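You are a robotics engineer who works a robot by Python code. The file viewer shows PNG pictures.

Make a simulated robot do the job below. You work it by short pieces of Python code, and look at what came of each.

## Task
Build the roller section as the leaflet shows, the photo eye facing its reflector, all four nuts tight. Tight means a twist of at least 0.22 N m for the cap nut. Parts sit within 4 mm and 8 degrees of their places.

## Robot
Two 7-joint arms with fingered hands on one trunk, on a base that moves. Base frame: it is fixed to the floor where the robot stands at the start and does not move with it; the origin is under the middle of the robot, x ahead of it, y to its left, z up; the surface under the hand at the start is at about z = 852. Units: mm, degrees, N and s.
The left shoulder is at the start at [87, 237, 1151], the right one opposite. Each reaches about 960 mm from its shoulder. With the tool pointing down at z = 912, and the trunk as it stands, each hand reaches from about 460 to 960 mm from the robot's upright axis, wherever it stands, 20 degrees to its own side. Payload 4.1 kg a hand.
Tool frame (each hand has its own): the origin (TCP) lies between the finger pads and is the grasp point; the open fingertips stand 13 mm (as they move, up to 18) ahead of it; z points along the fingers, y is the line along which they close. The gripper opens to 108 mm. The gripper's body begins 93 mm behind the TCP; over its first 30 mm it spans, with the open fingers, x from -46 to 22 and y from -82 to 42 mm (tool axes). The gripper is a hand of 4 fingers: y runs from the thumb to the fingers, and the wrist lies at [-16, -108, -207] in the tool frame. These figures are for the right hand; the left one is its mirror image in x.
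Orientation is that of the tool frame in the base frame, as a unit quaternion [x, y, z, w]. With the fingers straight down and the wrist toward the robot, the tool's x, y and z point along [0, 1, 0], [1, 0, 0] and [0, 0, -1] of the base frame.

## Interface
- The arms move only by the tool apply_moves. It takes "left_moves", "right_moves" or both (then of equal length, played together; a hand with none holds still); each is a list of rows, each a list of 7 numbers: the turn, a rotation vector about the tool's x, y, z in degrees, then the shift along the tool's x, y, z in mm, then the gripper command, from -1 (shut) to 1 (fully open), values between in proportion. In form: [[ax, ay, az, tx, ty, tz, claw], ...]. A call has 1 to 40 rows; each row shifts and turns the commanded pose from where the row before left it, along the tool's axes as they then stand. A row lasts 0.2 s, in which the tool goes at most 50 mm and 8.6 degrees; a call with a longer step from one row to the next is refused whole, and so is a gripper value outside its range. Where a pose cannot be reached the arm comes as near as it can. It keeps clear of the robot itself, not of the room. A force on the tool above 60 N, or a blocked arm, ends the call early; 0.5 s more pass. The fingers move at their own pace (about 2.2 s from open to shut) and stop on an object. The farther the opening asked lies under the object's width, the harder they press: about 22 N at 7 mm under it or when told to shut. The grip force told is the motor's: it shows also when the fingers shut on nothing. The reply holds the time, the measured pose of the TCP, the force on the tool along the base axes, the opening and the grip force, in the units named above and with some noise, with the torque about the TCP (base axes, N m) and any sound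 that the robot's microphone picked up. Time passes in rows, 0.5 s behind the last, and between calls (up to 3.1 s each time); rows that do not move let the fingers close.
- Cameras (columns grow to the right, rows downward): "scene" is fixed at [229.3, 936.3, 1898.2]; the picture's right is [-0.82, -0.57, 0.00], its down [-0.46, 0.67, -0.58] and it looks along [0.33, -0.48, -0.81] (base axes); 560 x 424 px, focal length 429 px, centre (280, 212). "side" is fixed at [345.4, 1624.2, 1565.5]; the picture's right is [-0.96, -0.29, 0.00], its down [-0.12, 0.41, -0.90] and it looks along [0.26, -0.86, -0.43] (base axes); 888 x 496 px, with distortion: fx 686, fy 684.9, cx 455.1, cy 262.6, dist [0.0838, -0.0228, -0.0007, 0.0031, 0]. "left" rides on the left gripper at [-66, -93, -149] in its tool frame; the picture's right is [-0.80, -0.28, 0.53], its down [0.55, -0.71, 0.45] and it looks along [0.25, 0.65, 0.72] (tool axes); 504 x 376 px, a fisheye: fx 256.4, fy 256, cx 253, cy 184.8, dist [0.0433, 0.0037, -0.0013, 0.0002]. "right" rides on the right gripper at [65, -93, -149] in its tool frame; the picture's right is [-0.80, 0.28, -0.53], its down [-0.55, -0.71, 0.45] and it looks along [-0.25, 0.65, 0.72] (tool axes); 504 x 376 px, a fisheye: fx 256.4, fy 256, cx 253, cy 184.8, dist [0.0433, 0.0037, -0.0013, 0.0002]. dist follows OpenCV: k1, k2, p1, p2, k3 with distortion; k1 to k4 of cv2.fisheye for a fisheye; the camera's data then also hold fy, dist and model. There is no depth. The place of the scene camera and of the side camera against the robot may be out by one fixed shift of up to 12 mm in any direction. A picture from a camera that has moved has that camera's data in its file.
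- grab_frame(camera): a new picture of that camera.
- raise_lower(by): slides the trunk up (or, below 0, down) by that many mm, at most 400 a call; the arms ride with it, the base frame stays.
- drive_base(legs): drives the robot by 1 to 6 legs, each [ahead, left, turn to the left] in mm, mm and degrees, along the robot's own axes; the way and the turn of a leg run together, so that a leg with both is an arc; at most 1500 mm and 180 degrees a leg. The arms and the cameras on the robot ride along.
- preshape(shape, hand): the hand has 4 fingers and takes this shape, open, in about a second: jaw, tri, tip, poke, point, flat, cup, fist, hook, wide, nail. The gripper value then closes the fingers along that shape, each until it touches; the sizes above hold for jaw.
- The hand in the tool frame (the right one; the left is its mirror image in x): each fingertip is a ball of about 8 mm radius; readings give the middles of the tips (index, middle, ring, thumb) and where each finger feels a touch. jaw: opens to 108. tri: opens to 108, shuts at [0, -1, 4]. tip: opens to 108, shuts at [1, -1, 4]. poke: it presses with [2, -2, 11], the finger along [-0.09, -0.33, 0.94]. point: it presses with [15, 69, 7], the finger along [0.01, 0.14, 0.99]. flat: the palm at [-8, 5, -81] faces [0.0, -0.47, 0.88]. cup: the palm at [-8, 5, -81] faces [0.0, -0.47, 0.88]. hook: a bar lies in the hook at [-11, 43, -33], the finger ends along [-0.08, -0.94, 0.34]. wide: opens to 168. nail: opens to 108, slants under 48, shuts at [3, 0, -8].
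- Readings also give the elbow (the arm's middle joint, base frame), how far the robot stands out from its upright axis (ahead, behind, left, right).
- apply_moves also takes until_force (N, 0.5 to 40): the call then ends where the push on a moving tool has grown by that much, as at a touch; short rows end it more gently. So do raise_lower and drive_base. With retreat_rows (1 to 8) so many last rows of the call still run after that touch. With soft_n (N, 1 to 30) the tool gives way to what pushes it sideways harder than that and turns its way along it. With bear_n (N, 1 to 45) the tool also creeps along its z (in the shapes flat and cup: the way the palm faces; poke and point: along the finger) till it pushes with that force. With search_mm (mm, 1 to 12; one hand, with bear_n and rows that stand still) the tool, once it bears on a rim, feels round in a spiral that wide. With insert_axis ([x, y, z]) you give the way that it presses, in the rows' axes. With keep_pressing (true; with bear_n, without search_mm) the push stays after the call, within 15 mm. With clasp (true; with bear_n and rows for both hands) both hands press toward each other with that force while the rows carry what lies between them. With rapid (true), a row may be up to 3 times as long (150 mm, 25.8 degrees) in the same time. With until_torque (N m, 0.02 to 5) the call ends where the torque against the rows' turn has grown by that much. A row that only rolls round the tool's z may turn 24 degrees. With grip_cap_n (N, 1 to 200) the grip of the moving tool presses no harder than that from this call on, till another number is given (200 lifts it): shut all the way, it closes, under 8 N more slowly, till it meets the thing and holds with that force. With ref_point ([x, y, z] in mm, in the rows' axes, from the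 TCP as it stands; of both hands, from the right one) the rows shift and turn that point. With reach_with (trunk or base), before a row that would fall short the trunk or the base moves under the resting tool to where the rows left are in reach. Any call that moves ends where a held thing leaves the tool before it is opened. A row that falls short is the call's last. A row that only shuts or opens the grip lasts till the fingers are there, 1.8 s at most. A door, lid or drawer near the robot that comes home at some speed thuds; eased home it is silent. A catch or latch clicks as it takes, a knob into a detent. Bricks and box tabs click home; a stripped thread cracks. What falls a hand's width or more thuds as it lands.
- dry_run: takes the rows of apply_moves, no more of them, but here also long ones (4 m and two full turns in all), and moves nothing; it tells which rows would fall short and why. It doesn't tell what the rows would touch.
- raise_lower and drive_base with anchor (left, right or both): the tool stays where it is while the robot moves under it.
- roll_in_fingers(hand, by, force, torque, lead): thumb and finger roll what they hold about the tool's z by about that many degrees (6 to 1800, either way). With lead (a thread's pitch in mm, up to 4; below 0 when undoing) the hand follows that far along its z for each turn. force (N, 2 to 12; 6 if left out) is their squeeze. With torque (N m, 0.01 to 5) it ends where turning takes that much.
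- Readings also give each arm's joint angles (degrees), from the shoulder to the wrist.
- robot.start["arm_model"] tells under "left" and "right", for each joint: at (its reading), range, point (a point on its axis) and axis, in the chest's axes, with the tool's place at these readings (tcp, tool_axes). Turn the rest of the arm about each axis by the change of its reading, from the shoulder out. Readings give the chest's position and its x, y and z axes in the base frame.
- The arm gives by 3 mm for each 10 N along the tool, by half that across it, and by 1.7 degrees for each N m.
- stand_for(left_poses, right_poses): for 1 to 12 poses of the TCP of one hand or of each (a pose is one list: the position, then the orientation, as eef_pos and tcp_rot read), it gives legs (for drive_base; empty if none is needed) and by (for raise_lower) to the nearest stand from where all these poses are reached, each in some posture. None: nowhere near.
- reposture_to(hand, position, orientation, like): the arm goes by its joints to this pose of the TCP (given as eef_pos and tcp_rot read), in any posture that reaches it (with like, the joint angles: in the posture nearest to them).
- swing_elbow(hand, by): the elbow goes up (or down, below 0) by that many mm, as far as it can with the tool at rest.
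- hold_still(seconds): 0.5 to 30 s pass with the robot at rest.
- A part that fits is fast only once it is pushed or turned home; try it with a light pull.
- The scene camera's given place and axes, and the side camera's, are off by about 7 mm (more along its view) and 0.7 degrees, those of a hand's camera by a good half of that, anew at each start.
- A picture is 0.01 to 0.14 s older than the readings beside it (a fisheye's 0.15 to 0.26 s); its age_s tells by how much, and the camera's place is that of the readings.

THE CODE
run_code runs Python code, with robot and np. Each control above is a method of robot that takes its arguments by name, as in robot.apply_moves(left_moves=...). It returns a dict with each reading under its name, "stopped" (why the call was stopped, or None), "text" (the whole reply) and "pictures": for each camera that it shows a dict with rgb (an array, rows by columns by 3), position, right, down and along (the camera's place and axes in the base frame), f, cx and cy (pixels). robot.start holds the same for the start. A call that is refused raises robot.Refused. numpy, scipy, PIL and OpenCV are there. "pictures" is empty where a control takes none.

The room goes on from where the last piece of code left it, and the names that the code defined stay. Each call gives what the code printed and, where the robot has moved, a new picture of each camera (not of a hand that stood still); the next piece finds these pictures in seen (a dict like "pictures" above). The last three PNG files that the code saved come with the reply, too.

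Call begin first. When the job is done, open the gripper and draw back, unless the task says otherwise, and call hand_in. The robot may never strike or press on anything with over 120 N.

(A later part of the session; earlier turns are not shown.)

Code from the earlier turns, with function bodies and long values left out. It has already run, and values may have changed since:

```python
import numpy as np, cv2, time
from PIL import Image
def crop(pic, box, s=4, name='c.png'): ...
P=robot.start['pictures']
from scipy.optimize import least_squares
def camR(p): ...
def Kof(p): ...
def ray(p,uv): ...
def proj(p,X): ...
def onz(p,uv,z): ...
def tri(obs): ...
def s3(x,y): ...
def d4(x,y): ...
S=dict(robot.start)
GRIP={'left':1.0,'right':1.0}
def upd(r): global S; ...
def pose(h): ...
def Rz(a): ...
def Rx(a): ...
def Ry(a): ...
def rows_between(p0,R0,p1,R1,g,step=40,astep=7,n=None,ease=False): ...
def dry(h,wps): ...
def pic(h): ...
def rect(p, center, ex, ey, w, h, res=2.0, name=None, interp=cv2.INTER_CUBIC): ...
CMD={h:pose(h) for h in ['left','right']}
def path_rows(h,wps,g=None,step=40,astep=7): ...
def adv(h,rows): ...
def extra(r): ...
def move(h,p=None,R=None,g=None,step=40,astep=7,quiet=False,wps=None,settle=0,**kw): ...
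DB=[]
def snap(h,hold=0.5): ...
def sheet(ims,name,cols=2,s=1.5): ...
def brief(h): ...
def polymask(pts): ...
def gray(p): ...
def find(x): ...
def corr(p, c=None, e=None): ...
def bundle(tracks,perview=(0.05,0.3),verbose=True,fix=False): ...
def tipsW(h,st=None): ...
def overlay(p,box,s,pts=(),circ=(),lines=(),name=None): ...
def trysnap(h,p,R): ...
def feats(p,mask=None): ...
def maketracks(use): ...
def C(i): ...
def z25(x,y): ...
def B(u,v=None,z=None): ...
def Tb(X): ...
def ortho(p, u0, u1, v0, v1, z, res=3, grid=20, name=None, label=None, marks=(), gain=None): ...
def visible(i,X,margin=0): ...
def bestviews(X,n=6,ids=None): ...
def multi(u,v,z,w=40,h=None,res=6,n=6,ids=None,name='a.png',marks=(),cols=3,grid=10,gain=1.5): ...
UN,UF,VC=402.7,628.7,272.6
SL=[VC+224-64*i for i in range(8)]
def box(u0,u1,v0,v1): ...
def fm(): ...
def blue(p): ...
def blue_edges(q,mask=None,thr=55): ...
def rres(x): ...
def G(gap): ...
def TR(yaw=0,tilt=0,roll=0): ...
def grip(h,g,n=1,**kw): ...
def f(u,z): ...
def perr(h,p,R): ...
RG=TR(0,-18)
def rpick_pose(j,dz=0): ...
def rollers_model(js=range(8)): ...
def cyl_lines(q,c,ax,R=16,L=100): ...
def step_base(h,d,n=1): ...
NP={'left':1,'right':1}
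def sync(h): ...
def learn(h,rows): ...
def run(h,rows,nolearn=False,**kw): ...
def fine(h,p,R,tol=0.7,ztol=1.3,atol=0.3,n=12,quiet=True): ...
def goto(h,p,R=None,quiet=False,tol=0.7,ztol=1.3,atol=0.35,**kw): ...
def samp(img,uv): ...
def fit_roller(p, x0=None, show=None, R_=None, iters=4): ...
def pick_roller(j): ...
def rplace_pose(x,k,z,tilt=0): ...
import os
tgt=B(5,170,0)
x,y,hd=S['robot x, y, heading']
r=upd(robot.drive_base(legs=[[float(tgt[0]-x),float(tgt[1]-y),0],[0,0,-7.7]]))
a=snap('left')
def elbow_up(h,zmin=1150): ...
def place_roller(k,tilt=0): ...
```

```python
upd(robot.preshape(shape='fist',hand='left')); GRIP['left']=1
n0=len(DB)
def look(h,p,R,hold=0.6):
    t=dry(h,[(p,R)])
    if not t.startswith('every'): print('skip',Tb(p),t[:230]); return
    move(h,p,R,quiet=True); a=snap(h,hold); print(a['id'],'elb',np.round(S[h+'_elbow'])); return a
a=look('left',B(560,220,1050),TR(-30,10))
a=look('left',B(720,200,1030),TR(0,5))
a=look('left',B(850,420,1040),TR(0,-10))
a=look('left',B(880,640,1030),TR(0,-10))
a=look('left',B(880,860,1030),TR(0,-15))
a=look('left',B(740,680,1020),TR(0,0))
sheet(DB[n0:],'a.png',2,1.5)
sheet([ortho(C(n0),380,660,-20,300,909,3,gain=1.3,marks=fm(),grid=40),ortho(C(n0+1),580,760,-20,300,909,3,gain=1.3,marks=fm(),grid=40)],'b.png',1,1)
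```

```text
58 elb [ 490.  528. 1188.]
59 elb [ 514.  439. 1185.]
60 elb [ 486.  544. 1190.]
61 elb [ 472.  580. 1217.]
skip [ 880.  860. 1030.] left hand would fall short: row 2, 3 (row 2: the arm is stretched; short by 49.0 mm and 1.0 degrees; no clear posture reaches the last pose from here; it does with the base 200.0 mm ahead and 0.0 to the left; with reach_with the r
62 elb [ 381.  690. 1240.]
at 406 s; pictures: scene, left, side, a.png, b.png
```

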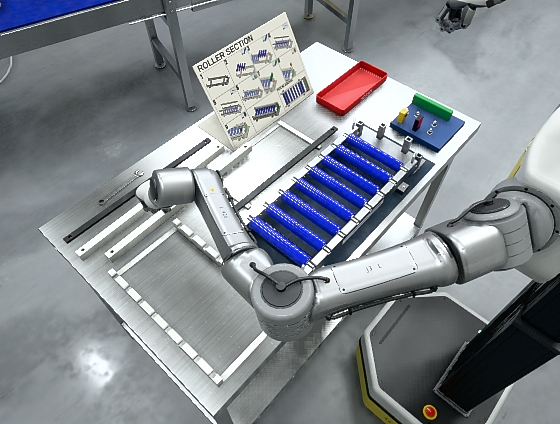

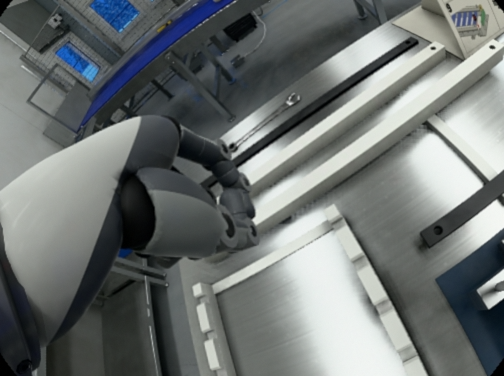

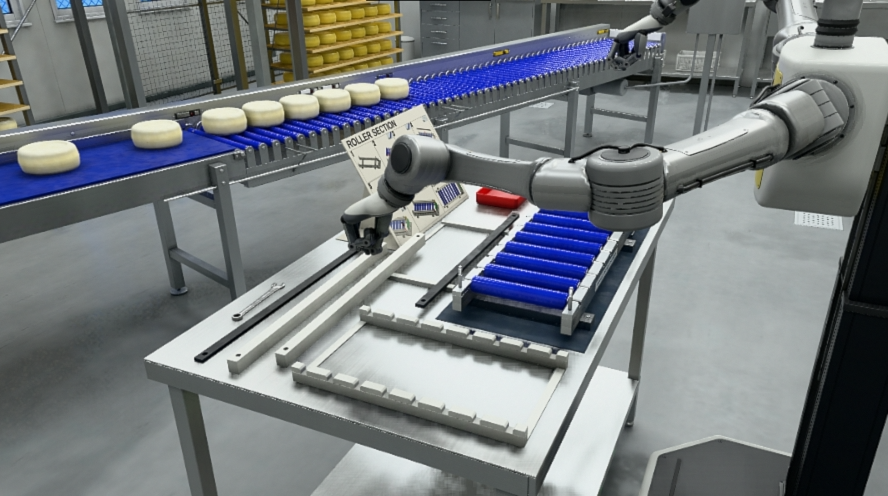

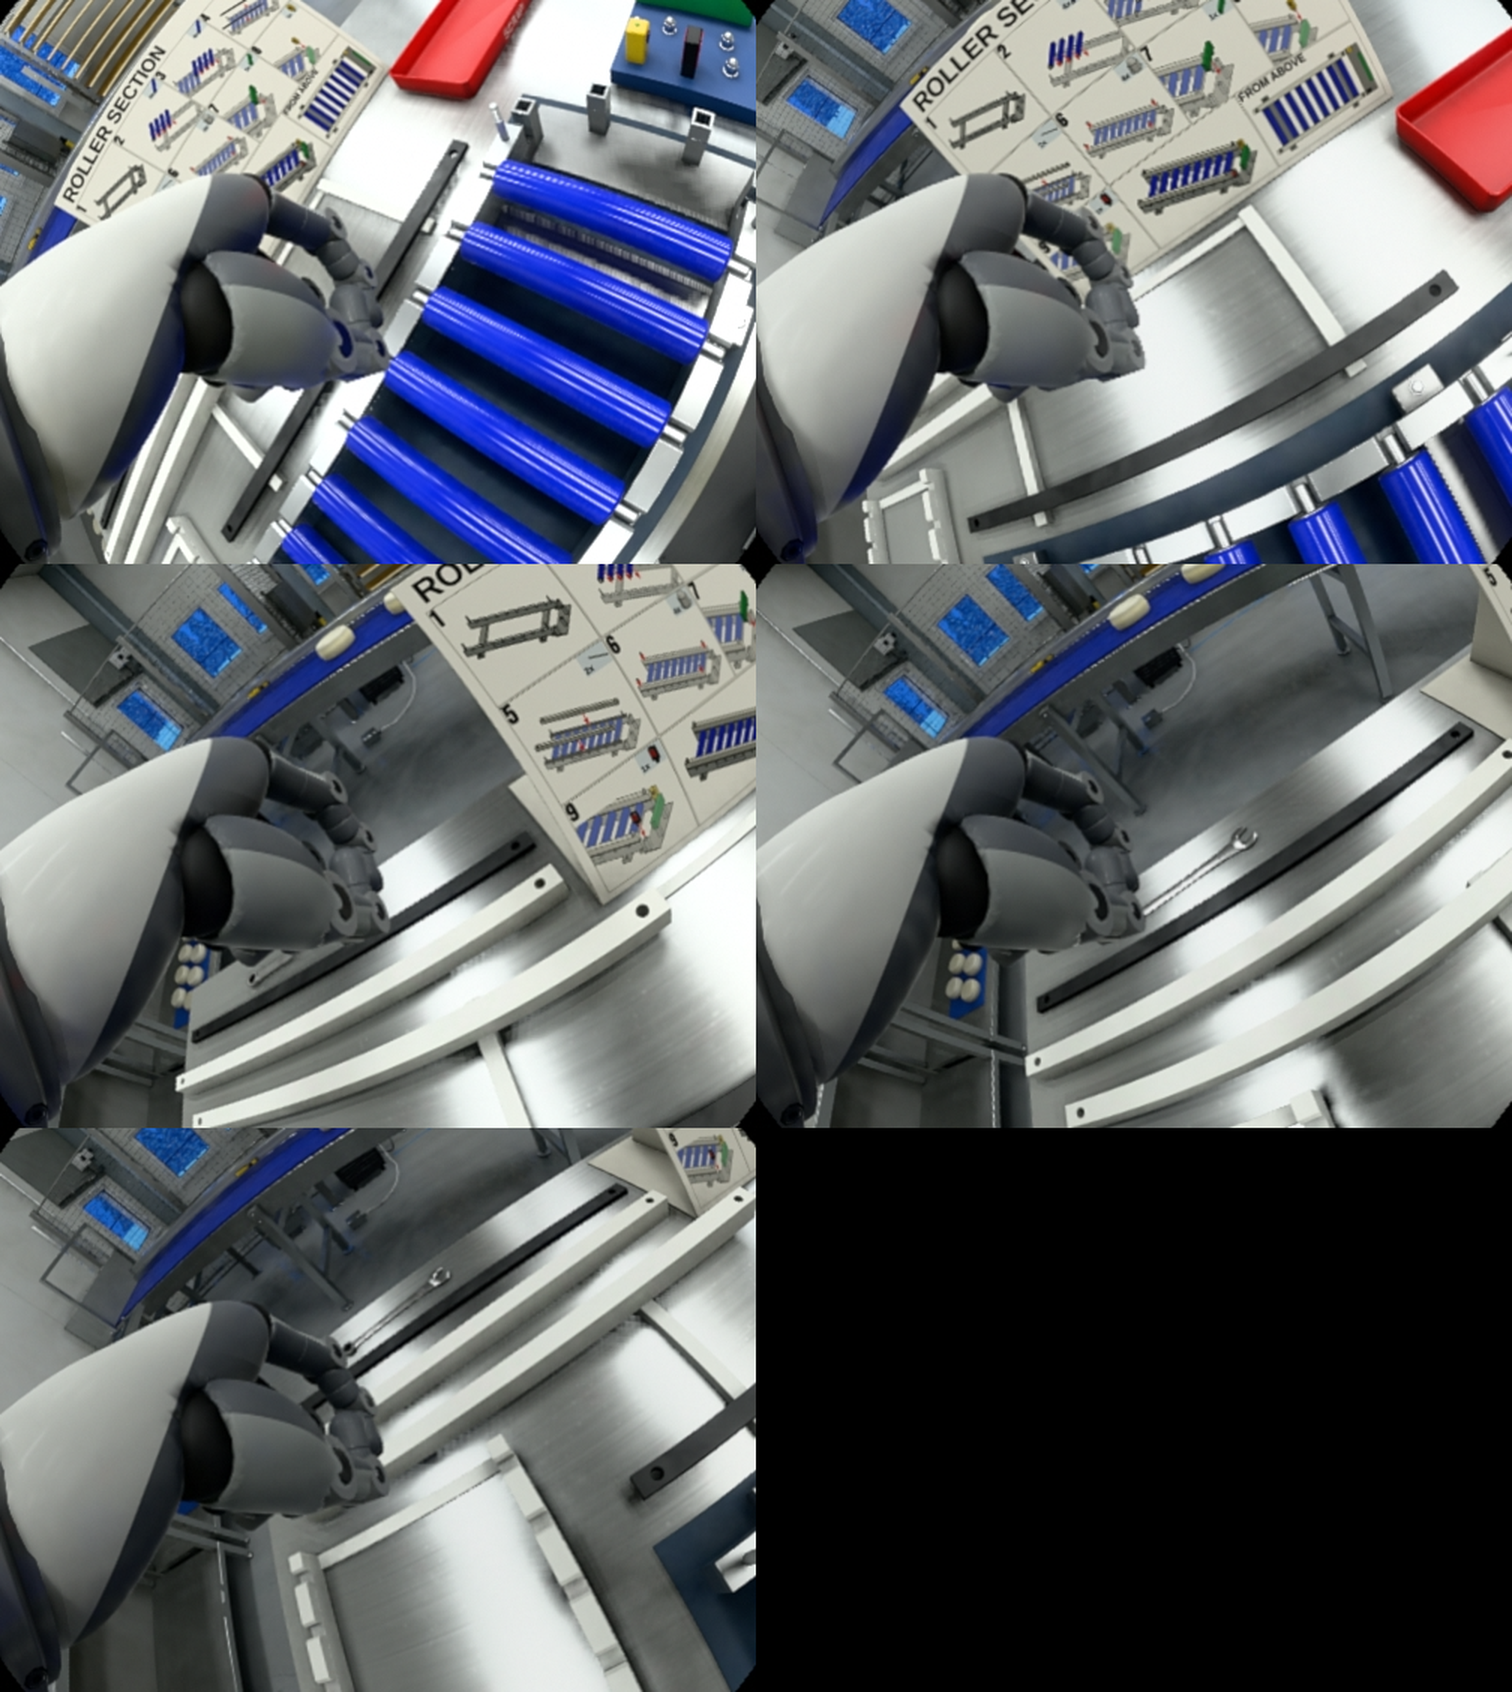

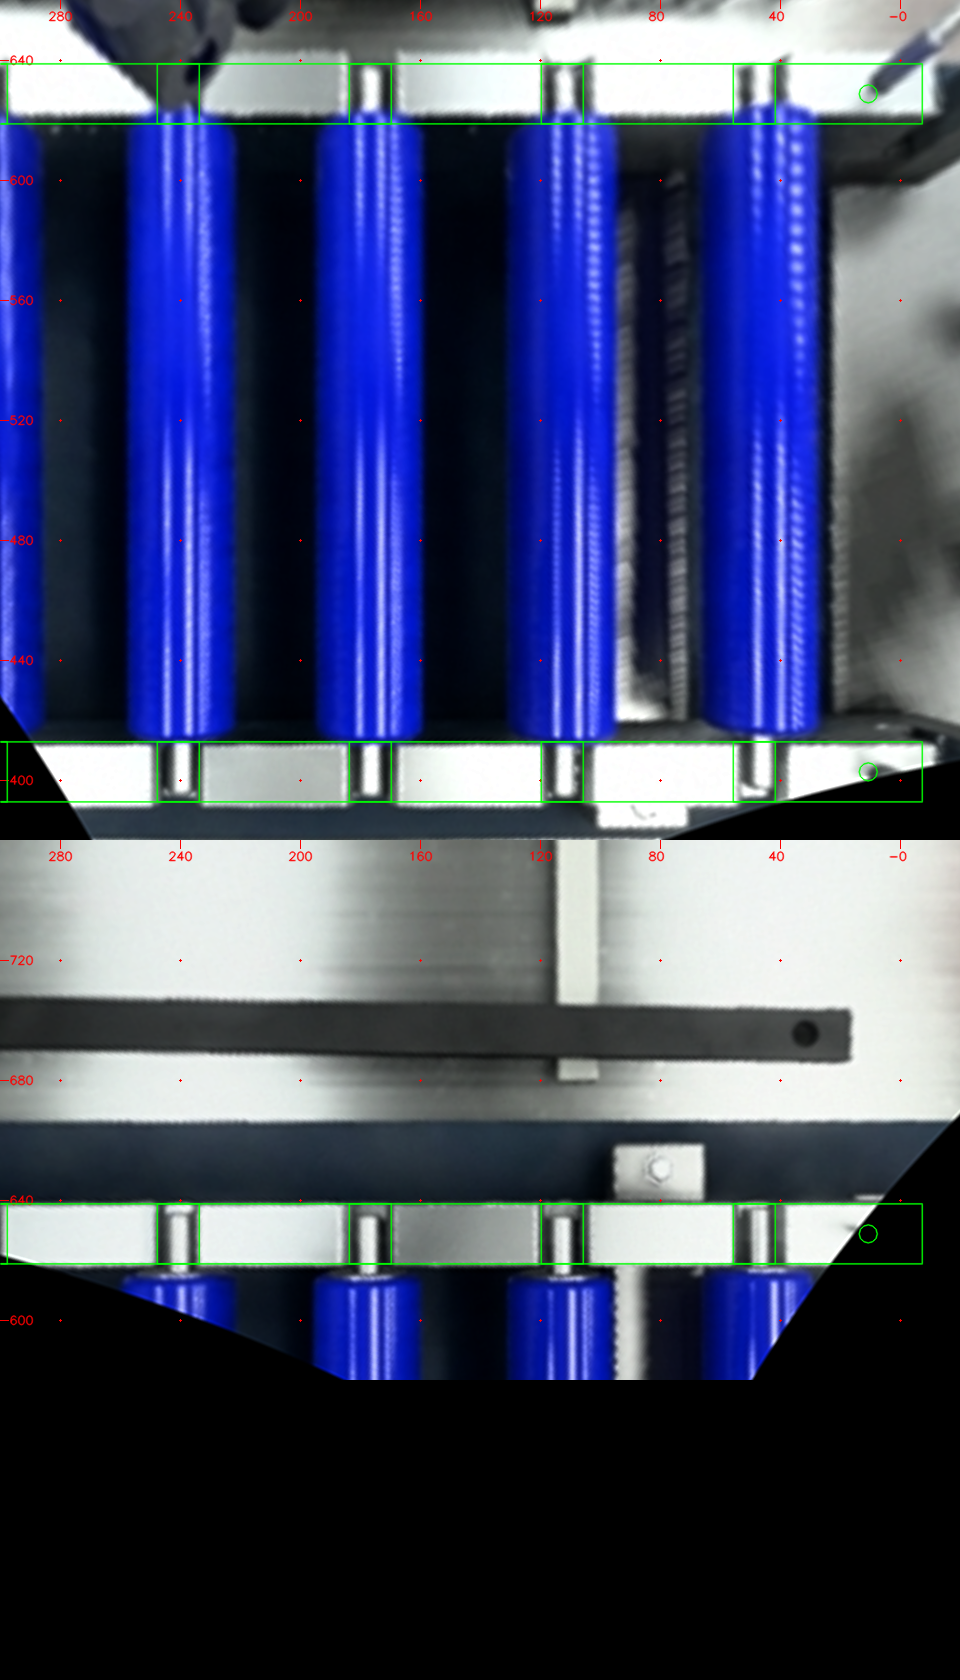

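```python
def sh(i,x,y,cols=2,s=1.5): return (C(i),((x%(504*s)+.5)/s-.5,(y%(376*s)+.5)/s-.5))
H={'w1R':[sh(60,642,910),sh(62,738,1197),sh(17,652,1252),sh(18,1234,1396)],
'w1L':[sh(60,199,1121),sh(61,1080,1112),sh(16,1177,728)],
'w2R':[sh(60,539,883),sh(61,1507,754),sh(62,649,1199),sh(17,568,1248)],
'w2L':[sh(60,182,1081),sh(61,1037,1061),sh(16,1138,704)],
'b2R':[sh(60,516,846),sh(61,1455,733),sh(62,614,1191),sh(17,538,1230)],
'b2L':[sh(60,198,1033),sh(61,1047,999),sh(16,1142,669)],
'b1R':[sh(59,1435,290),(C(4),z25(229,590)),(C(5),z25(272,237)),sh(58,455,152)],
'b1L':[sh(59,975,522),sh(62,656,1472),sh(17,535,1521),sh(18,1124,1668)]}
HP={}
for k,v in H.items():
    X,res=tri(v); HP[k]=Tb(X); print(k,HP[k],res)
for k in ('w1','w2','b1','b2'): print(k,np.linalg.norm(HP[k+'R']-HP[k+'L']))
multi(*HP['b1L'],w=30,h=20,res=8,name='a.png',gain=0.7,ids=[17,62,18,16,24,12])
multi(*HP['w1R'],w=30,h=30,res=8,name='b.png',gain=1,ids=[60,17,18,19,26,28])
```

```text
w1R [850.23 291.58 894.58] [[-0.6, -0.4], [0.3, 0.3], [0.3, 0.2], [-0.2, -0.3]]
w1L [849.72 816.44 879.19] [[-0.0, -0.1], [-1.0, -0.3], [0.7, 0.5]]
w2R [929.92 342.67 877.68] [[-0.3, 0.0], [-0.2, -0.3], [0.2, 0.3], [0.2, -0.0]]
w2L [914.4  866.99 877.23] [[0.5, 0.3], [-0.2, 0.2], [-0.2, -0.5]]
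b2R [995.94 339.67 858.41] [[-0.1, -0.5], [0.7, -0.0], [-1.0, -0.4], [0.5, 0.8]]
b2L [997.11 865.64 857.53] [[0.0, 0.2], [-0.4, -0.5], [0.2, 0.3]]
b1R [701.64  16.02 870.28] [[0.8, -0.1], [-0.1, 0.6], [-0.0, 0.3], [-1.2, 0.3]]
b1L [710.4  539.17 871.87] [[0.5, 0.3], [0.8, 0.3], [-0.4, 0.2], [-0.8, -0.8]]
w1 525.0849465528174
w2 524.5500333873289
b1 523.2265207631672
b2 525.9703963378751
a.png [(17, array([ 653.,  514., 1210.])), (62, array([ 654.,  612., 1160.])), (18, array([ 605.,  335., 1194.])), (16, array([ 571.,  704., 1216.])), (24, array([ 489.,  724., 1215.])), (12, array([ 411.,  226., 1222.]))]
b.png [(60, array([ 740.,  352., 1164.])), (17, array([ 653.,  514., 1210.])), (18, array([ 605.,  335., 1194.])), (19, array([ 613.,  206., 1224.])), (26, array([ 552.,  234., 1204.])), (28, array([ 706.,  232., 1316.]))]
at 406 s; pictures: a.png, b.png
```

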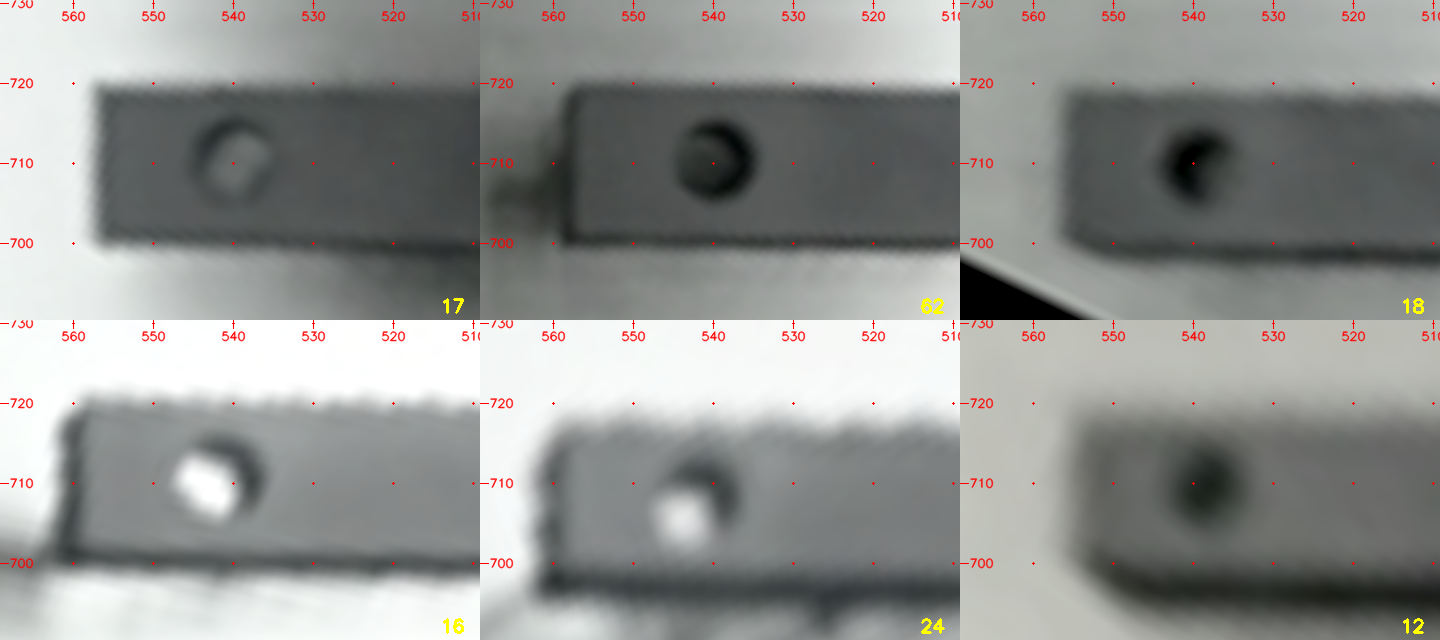

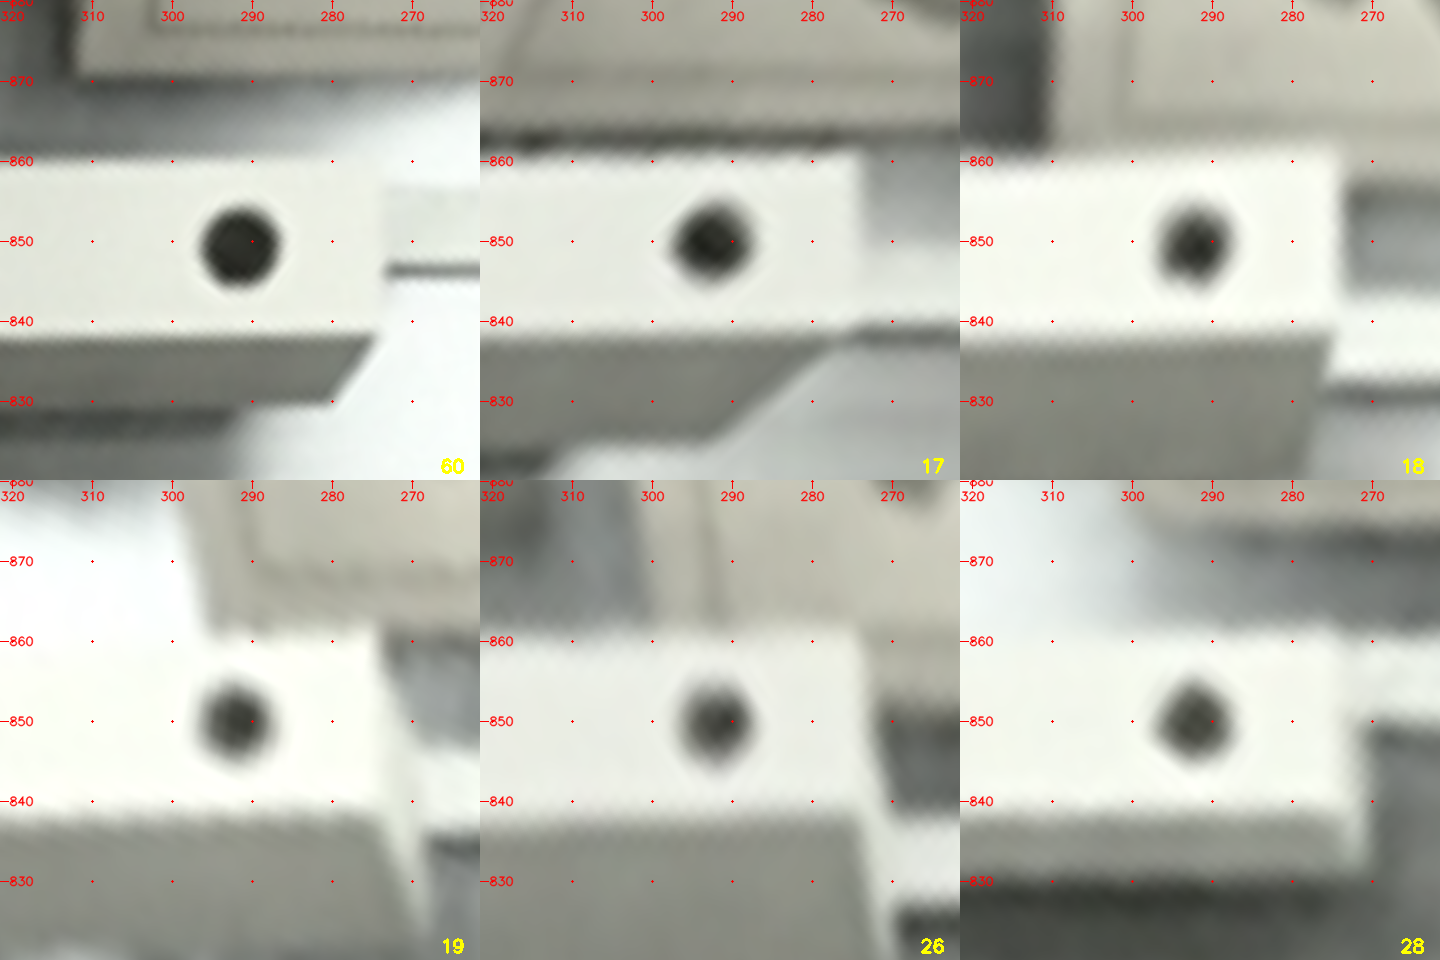

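```python
crop(seen['scene'],(200,120,560,424),4,'a.png')
crop(P['side'],(300,180,888,496),2.5,'b.png')
ortho(C(61),880,1100,320,900,856,2.5,name='c.png')
```

```text
at 406 s; pictures: a.png, b.png, c.png
```

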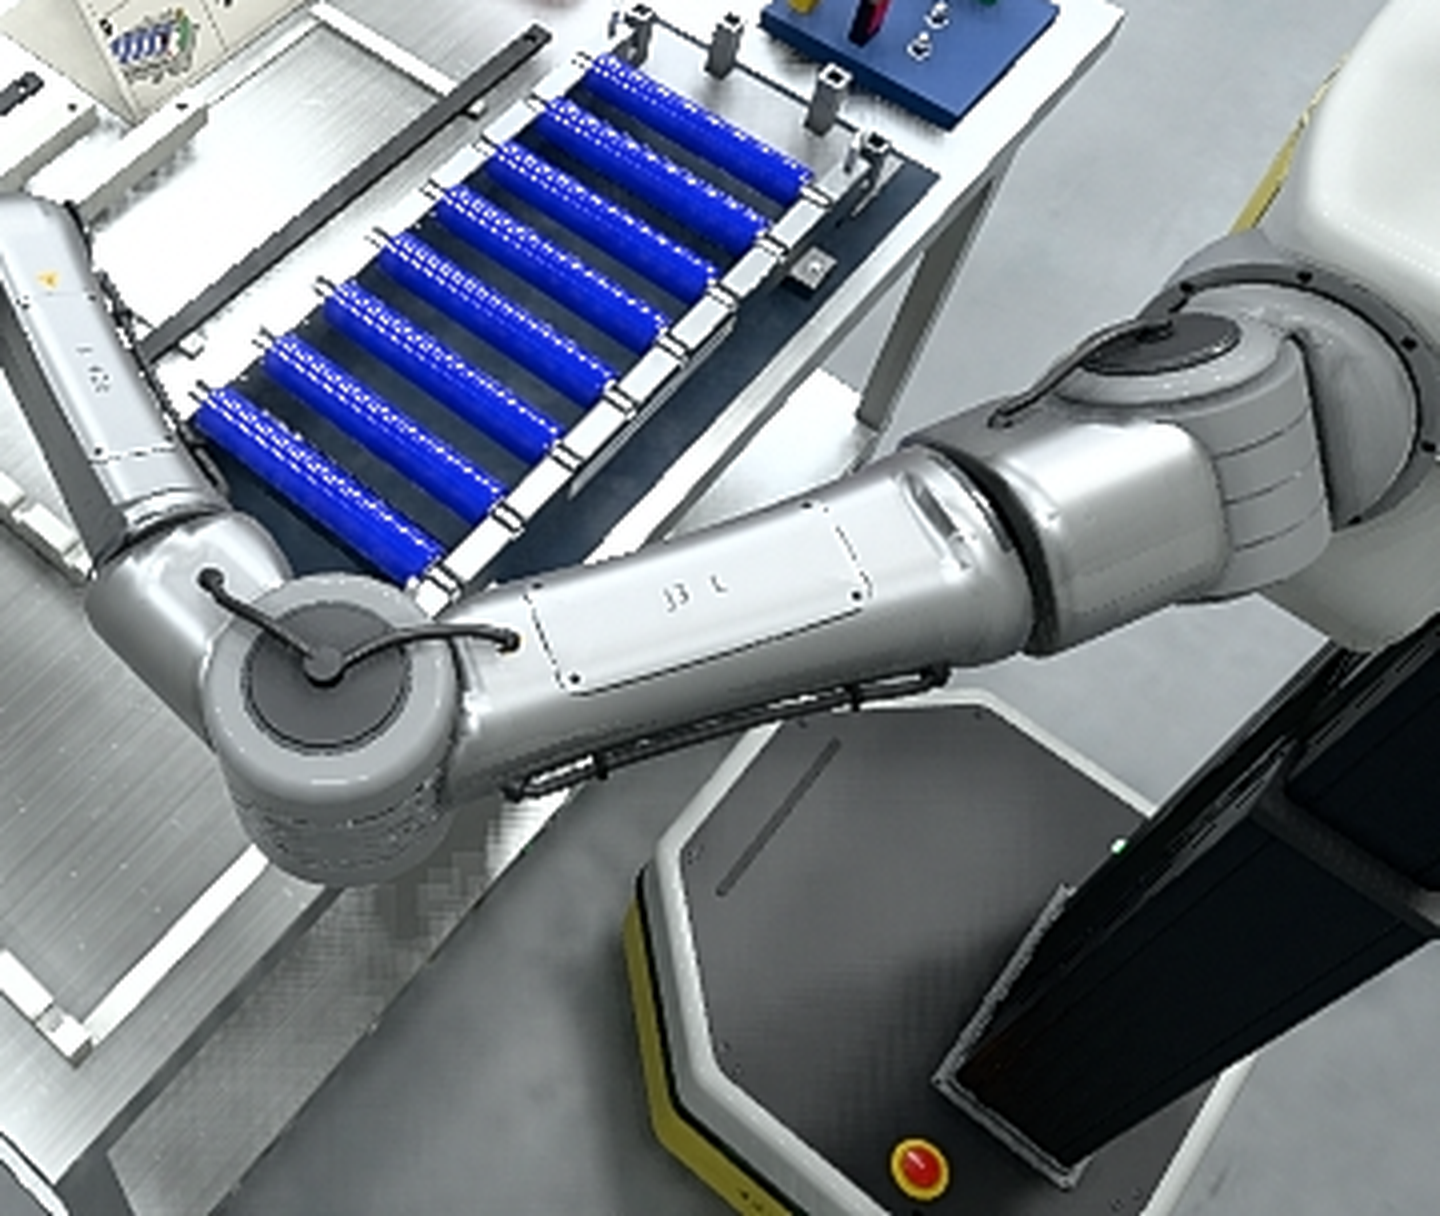

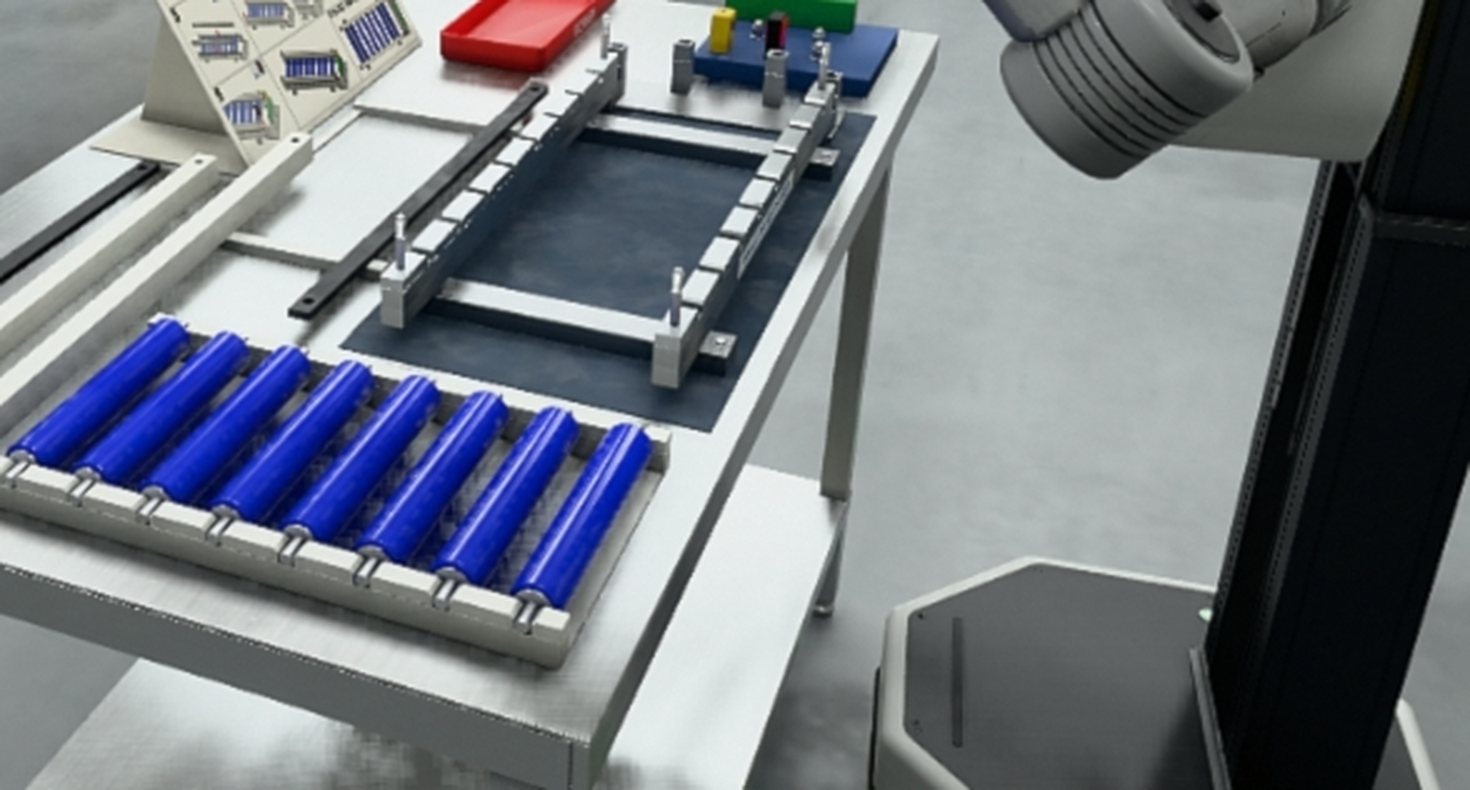

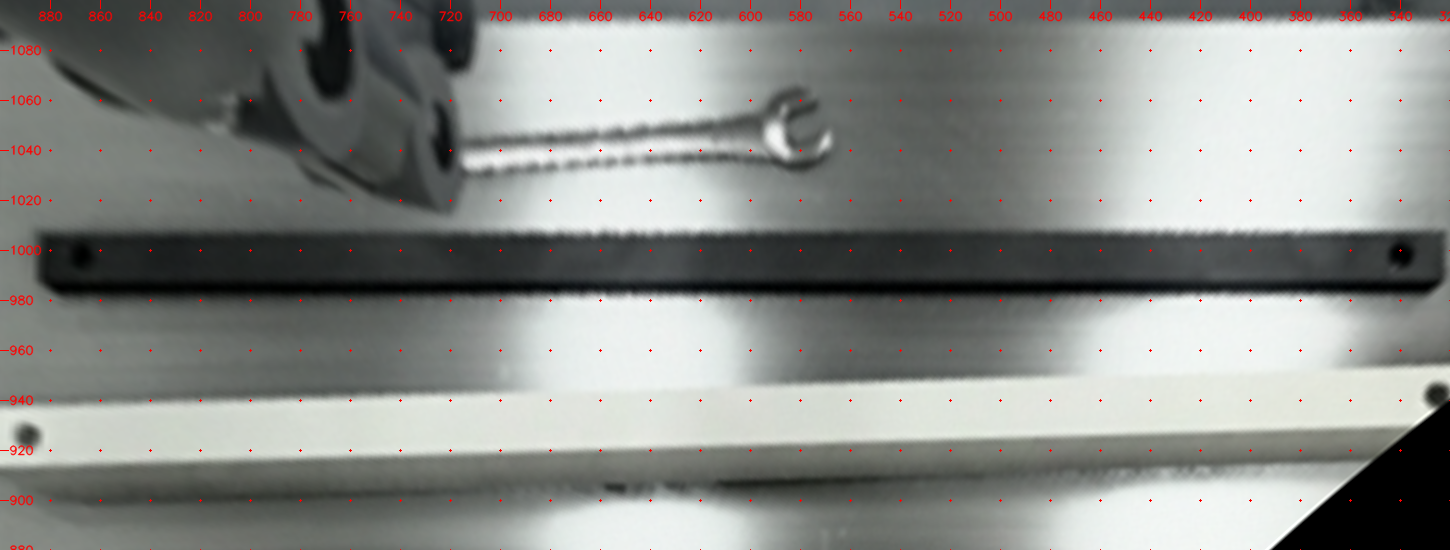

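```python
def b25(x,y): return (300+x/2.5-.3,180+y/2.5-.3)
def a4(x,y): return (200+x/4-.375,120+y/4-.375)
def s3(x,y): return (20+(x+.5)/3-.5,(y+.5)/3-.5)
def d4(x,y): return (330+(x+.5)/4-.5,90+(y+.5)/4-.5)
KP=[(B(HP['b1L']),s3(599,664),d4(373,843)),(B(HP['w1R']),s3(677,440),d4(353,583)),(B(HP['w2R']),s3(594,441),d4(201,617)),(B(HP['b2R']),s3(561,423),d4(112,626)),
(B(HP['w1L']),s3(273,755),(270+64/4,280+274/4)),(B(HP['w2L']),s3(188,748),(238.5,357.5)),(B(HP['b2L']),s3(148,709),(203,355.5)),(B(HP['b1R']),a4(535,37),d4(737,499)),
(B(UN,VC+262,963.5),s3(849,797),d4(964,790)),(B(UF,VC+262,963.5),s3(658,650),d4(521,703)),(B(UF,-33,915),a4(640,14),d4(868,435)),(B(UN,-33,915),a4(875,147),d4(1213,481))]
FC={}
for n,k in (('scene',1),('side',2)):
    s=least_squares(lambda c:np.r_[np.concatenate([proj(corr(P[n],c),t[0])-t[k] for t in KP]),c[3:]*0.03],np.zeros(6),loss='soft_l1'); FC[n]=s.x; print(n,s.x,np.abs(s.fun).max())
SC=corr(P['scene'],FC['scene']); SD=corr(P['side'],FC['side'])
X,res=tri([(SC,a4(878,432)),(SD,b25(845,500))]); print('shelf corner',Tb(X),res); zs=X[2]
print(Tb(onz(SC,[a4(213,1214),a4(580,787)],zs)),Tb(onz(SD,[b25(745,788),b25(845,505)],zs)))
X,res=tri([(SC,s3(1088,1040)),(SD,b25(872,752))]); print('base corner',Tb(X),res)
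X,res=tri([(SC,s3(1383,370)),(SD,b25(939,37))]); print('table corner',Tb(X),res)
sd2=seen['side']; 
print(Tb(onz(SC,[a4(623,925),a4(660,1148)],100)), Tb(np.r_[S['robot x, y, heading'][:2],0]))
```

```text
scene [-0.43 -0.33  0.2  -0.61  1.54 -3.  ] 1.2793199377960036
side [ 0.27  0.29 -0.43  3.79  0.52  8.4 ] 1.194838281046259
shelf corner [ 377.09 -363.69  181.06] [[-0.4, -0.3], [0.6, 0.2]]
[[367.67 796.08 181.06]
 [368.08 242.31 181.06]] [[ 374.19  209.5   181.06]
 [ 377.06 -352.52  181.06]]
base corner [204.45 332.26 391.6 ] [[-8.8, -6.2], [16.3, 4.2]]
table corner [ 347.27 -412.25  834.12] [[0.3, 0.2], [-0.4, -0.1]]
[[254.78 300.18 100.  ]
 [ 98.25 452.76 100.  ]] [  0.65 166.09   0.  ]
at 406 s; pictures: none, as the robot has not moved
```

```python
UNs={'NL':(UN,VC+262),'FL':(UF,VC+262),'NR':(UN,VC-262),'FR':(UF,VC-262)}
def sideview(p,c,w=30,h=40,res=10):
    # vertical plane through c, facing the camera
    d=c-p['position']; d[2]=0; d/=np.linalg.norm(d); ex=np.array([d[1],-d[0],0])
    im=rect(p,c,ex,[0,0,-1],w,2*h,res).copy()
    for z in np.arange(np.ceil((c[2]-h)/5)*5,c[2]+h,5):
        y=int((c[2]+h-z)*res); cv2.line(im,(0,y),(15,y),(255,0,0),1); cv2.putText(im,f'{z:.0f}',(16,y+4),0,0.4,(255,0,0),1)
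    for x in range(-10,11,2): cv2.line(im,(int((w/2+x)*res),0),(int((w/2+x)*res),10 if x else 25),(255,0,0),1)
    return im
ims=[]
for i in (36,37,38,40,41):
    print(i,Tb(C(i)['position']),proj(C(i),B(*UNs['NL'],950)))
    ims.append(sideview(C(i),B(*UNs['NL'],940),h=32))
sheet(ims,'a.png',5,1)
def mstud(k,ids,name):
    u,v=UNs[k]; multi(u,v,963.5,w=12,res=10,ids=ids,cols=6,name=name,marks=[[u,v,4]],grid=5,gain=1.5)
    return np.array(Image.open(name))
sheet([mstud('NL',[14,23,13,40,41,42],'t.png'),mstud('FL',[17,14,24,12,26,15],'t.png'),mstud('NR',[7,8,9,10,22,57],'t.png'),mstud('FR',[4,9,31,32,5,58],'t.png')],'b.png',1,1)
os.remove('t.png')
```

```text
36 [ 311.87  732.84 1159.29] [509.41  98.34]
37 [ 275.84  672.85 1032.27] [476.25  42.46]
38 [ 274.4   676.21 1032.51] [478.06  40.06]
40 [ 449.69  581.71 1099.1 ] [432.13 194.84]
41 [ 448.39  582.35 1055.8 ] [432.65 155.44]
t.png [(14, array([ 379.,  555., 1206.])), (23, array([ 438.,  578., 1215.])), (13, array([ 441.,  404., 1214.])), (40, array([ 450.,  582., 1099.])), (41, array([ 448.,  582., 1056.])), (42, array([ 423.,  545., 1159.]))]
t.png [(17, array([ 653.,  514., 1210.])), (14, array([ 379.,  555., 1206.])), (24, array([ 489.,  724., 1215.])), (12, array([ 411.,  226., 1222.])), (26, array([ 552.,  234., 1204.])), (15, array([ 352.,  756., 1216.]))]
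t.png [(7, array([ 401., -146., 1201.])), (8, array([ 428., -153., 1195.])), (9, array([ 529.,   20., 1221.])), (10, array([ 385.,   66., 1205.])), (22, array([ 358.,  358., 1212.])), (57, array([ 447.,  133., 1055.]))]
t.png [(4, array([ 617.,  -44., 1235.])), (9, array([ 529.,   20., 1221.])), (31, array([ 574.,   79., 1216.])), (32, array([ 582.,  -53., 1266.])), (5, array([ 412., -172., 1216.])), (58, array([ 476.,  192., 1204.]))]
at 406 s; pictures: a.png, b.png
```

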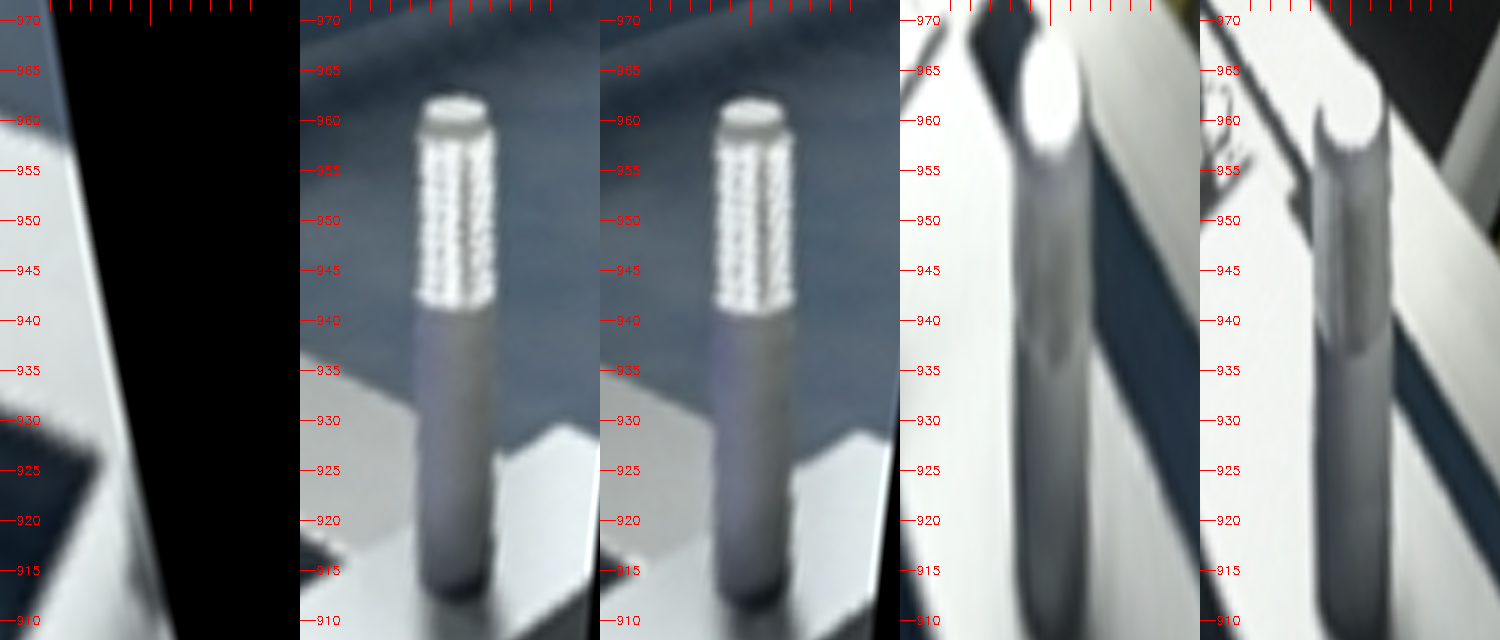

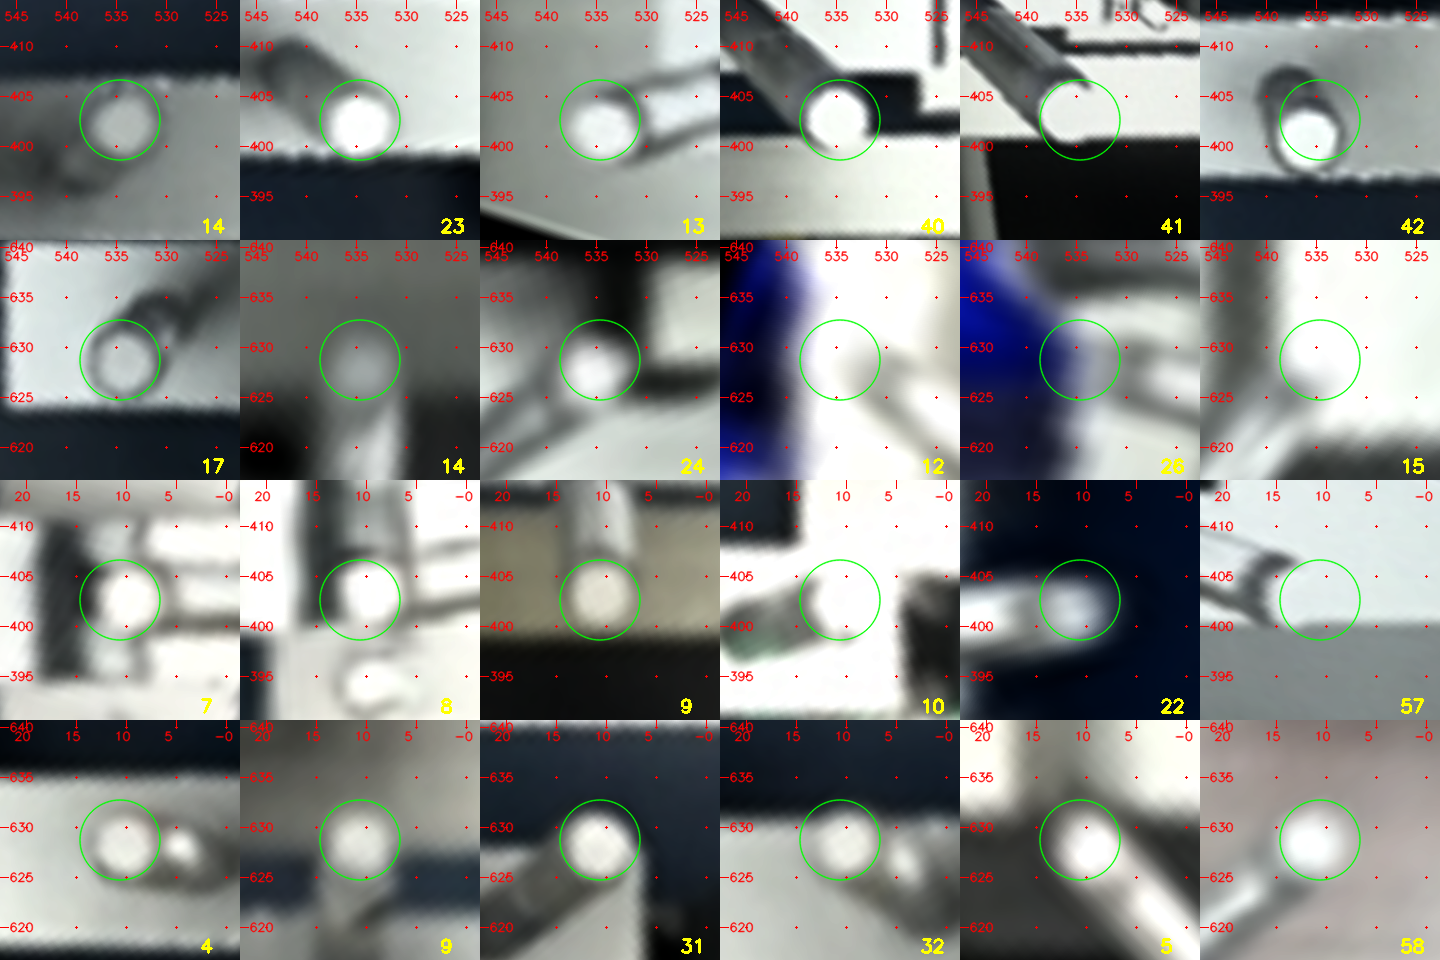

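```python
ST={'NL':(402.3,534.6),'FL':(628.2,534.5),'NR':(402.7,10.5),'FR':(628.3,10.4)}
def bar_pose(k,dz=0,zc=None,off=(1,0,2.5),tilt=0):
    L,R_=HP[k+'L'],HP[k+'R']; c=(L+R_)/2; d=L-R_
    yaw=-np.degrees(np.arctan2(d[0],d[1]))
    if zc is not None: c[2]=zc; roll=0
    R=TR(yaw,tilt)
    return B(c)+[0,0,dz]-R.apply(off),R
move('left',B(700,400,1040),TR(),quiet=True)
upd(robot.preshape(shape='jaw',hand='left')); GRIP['left']=1
grip('left',G(34),2)
print(dry('left',[bar_pose('b1',100,867.5),bar_pose('b1',0,867.5),bar_pose('b1',130,867.5),(B(628,272,1000),TR()),(B(628,272,920),TR()),(B(628,272,1000),TR()),(B(403,272,1000),TR()),(B(403,272,920),TR())]))
move('left',*bar_pose('b1',100,867.5))
elbow_up('left',1150)
goto('left',*bar_pose('b1',25,867.5))
a=snap('left'); q=corr(a)
def bar_lines(L,R_,w=20,t=6):
    d=(L-R_)/np.linalg.norm(L-R_); s=np.cross(d,[0,0,1]); s/=np.linalg.norm(s); n=np.cross(s,d)
    a=L+18*d;b=R_-18*d; out=[[a+s*w/2,b+s*w/2,b-s*w/2,a-s*w/2,a+s*w/2],[a-s*w/2-n*t,b-s*w/2-n*t]]
    th=np.linspace(0,2*np.pi,13)
    for c in (L,R_): out.append(c+5*(np.outer(np.cos(th),d)+np.outer(np.sin(th),s)))
    return out
overlay(a,(0,0,504,376),3,lines=[(q,l,(0,255,0)) for l in bar_lines(B(HP['b1L']),B(HP['b1R']))],name='a.png')
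```

```text
left t=412.6 pos=[ 747.2  303.5 1040. ] eul=[ 0.01 -0.16 -7.87] F=[-0.3, 0.3, 0.2] T=[0.03, 0.01, -0.03] gap=32.3 gf=0.0 elb=[ 446.  618. 1211.] stop=None [[-8.5, 23.1, 4.9], [9.7, 23.5, 4.3], [26.4, 26.8, 0.1], [1.7, -25.2, 2.5]] 
left hand would fall short: row 10, 11, 12 (row 10: joint 4, 6 at its end (1 is at the shoulder); short by 3.0 mm and 0.0 degrees; another posture of the arm reaches the last pose; with reach_with the robot looks for a place from which the rows are in reach)
left fingertips at the last pose, as now bent (base frame): [[458.0, 204.0, 915.0], [460.0, 223.0, 915.0], [465.0, 239.0, 919.0], [411.0, 221.0, 916.0]]
left t=414.0 pos=[736.2 179.1 970. ] eul=[ 0.09 -0.07 -8.6 ] F=[-0.2, -0.3, -0.7] T=[0.01, -0.02, -0.01] gap=32.9 gf=0.0 elb=[ 485.  521. 1153.] stop=None 
goto left False T [705.1  276.57 895.1 ] err [ 0.9 -0.1 -0.1] [0.  0.  0.1] elb [ 468.  516. 1114.] gap 32.9 tries 7
at 420 s; pictures: scene, left, side, a.png
```

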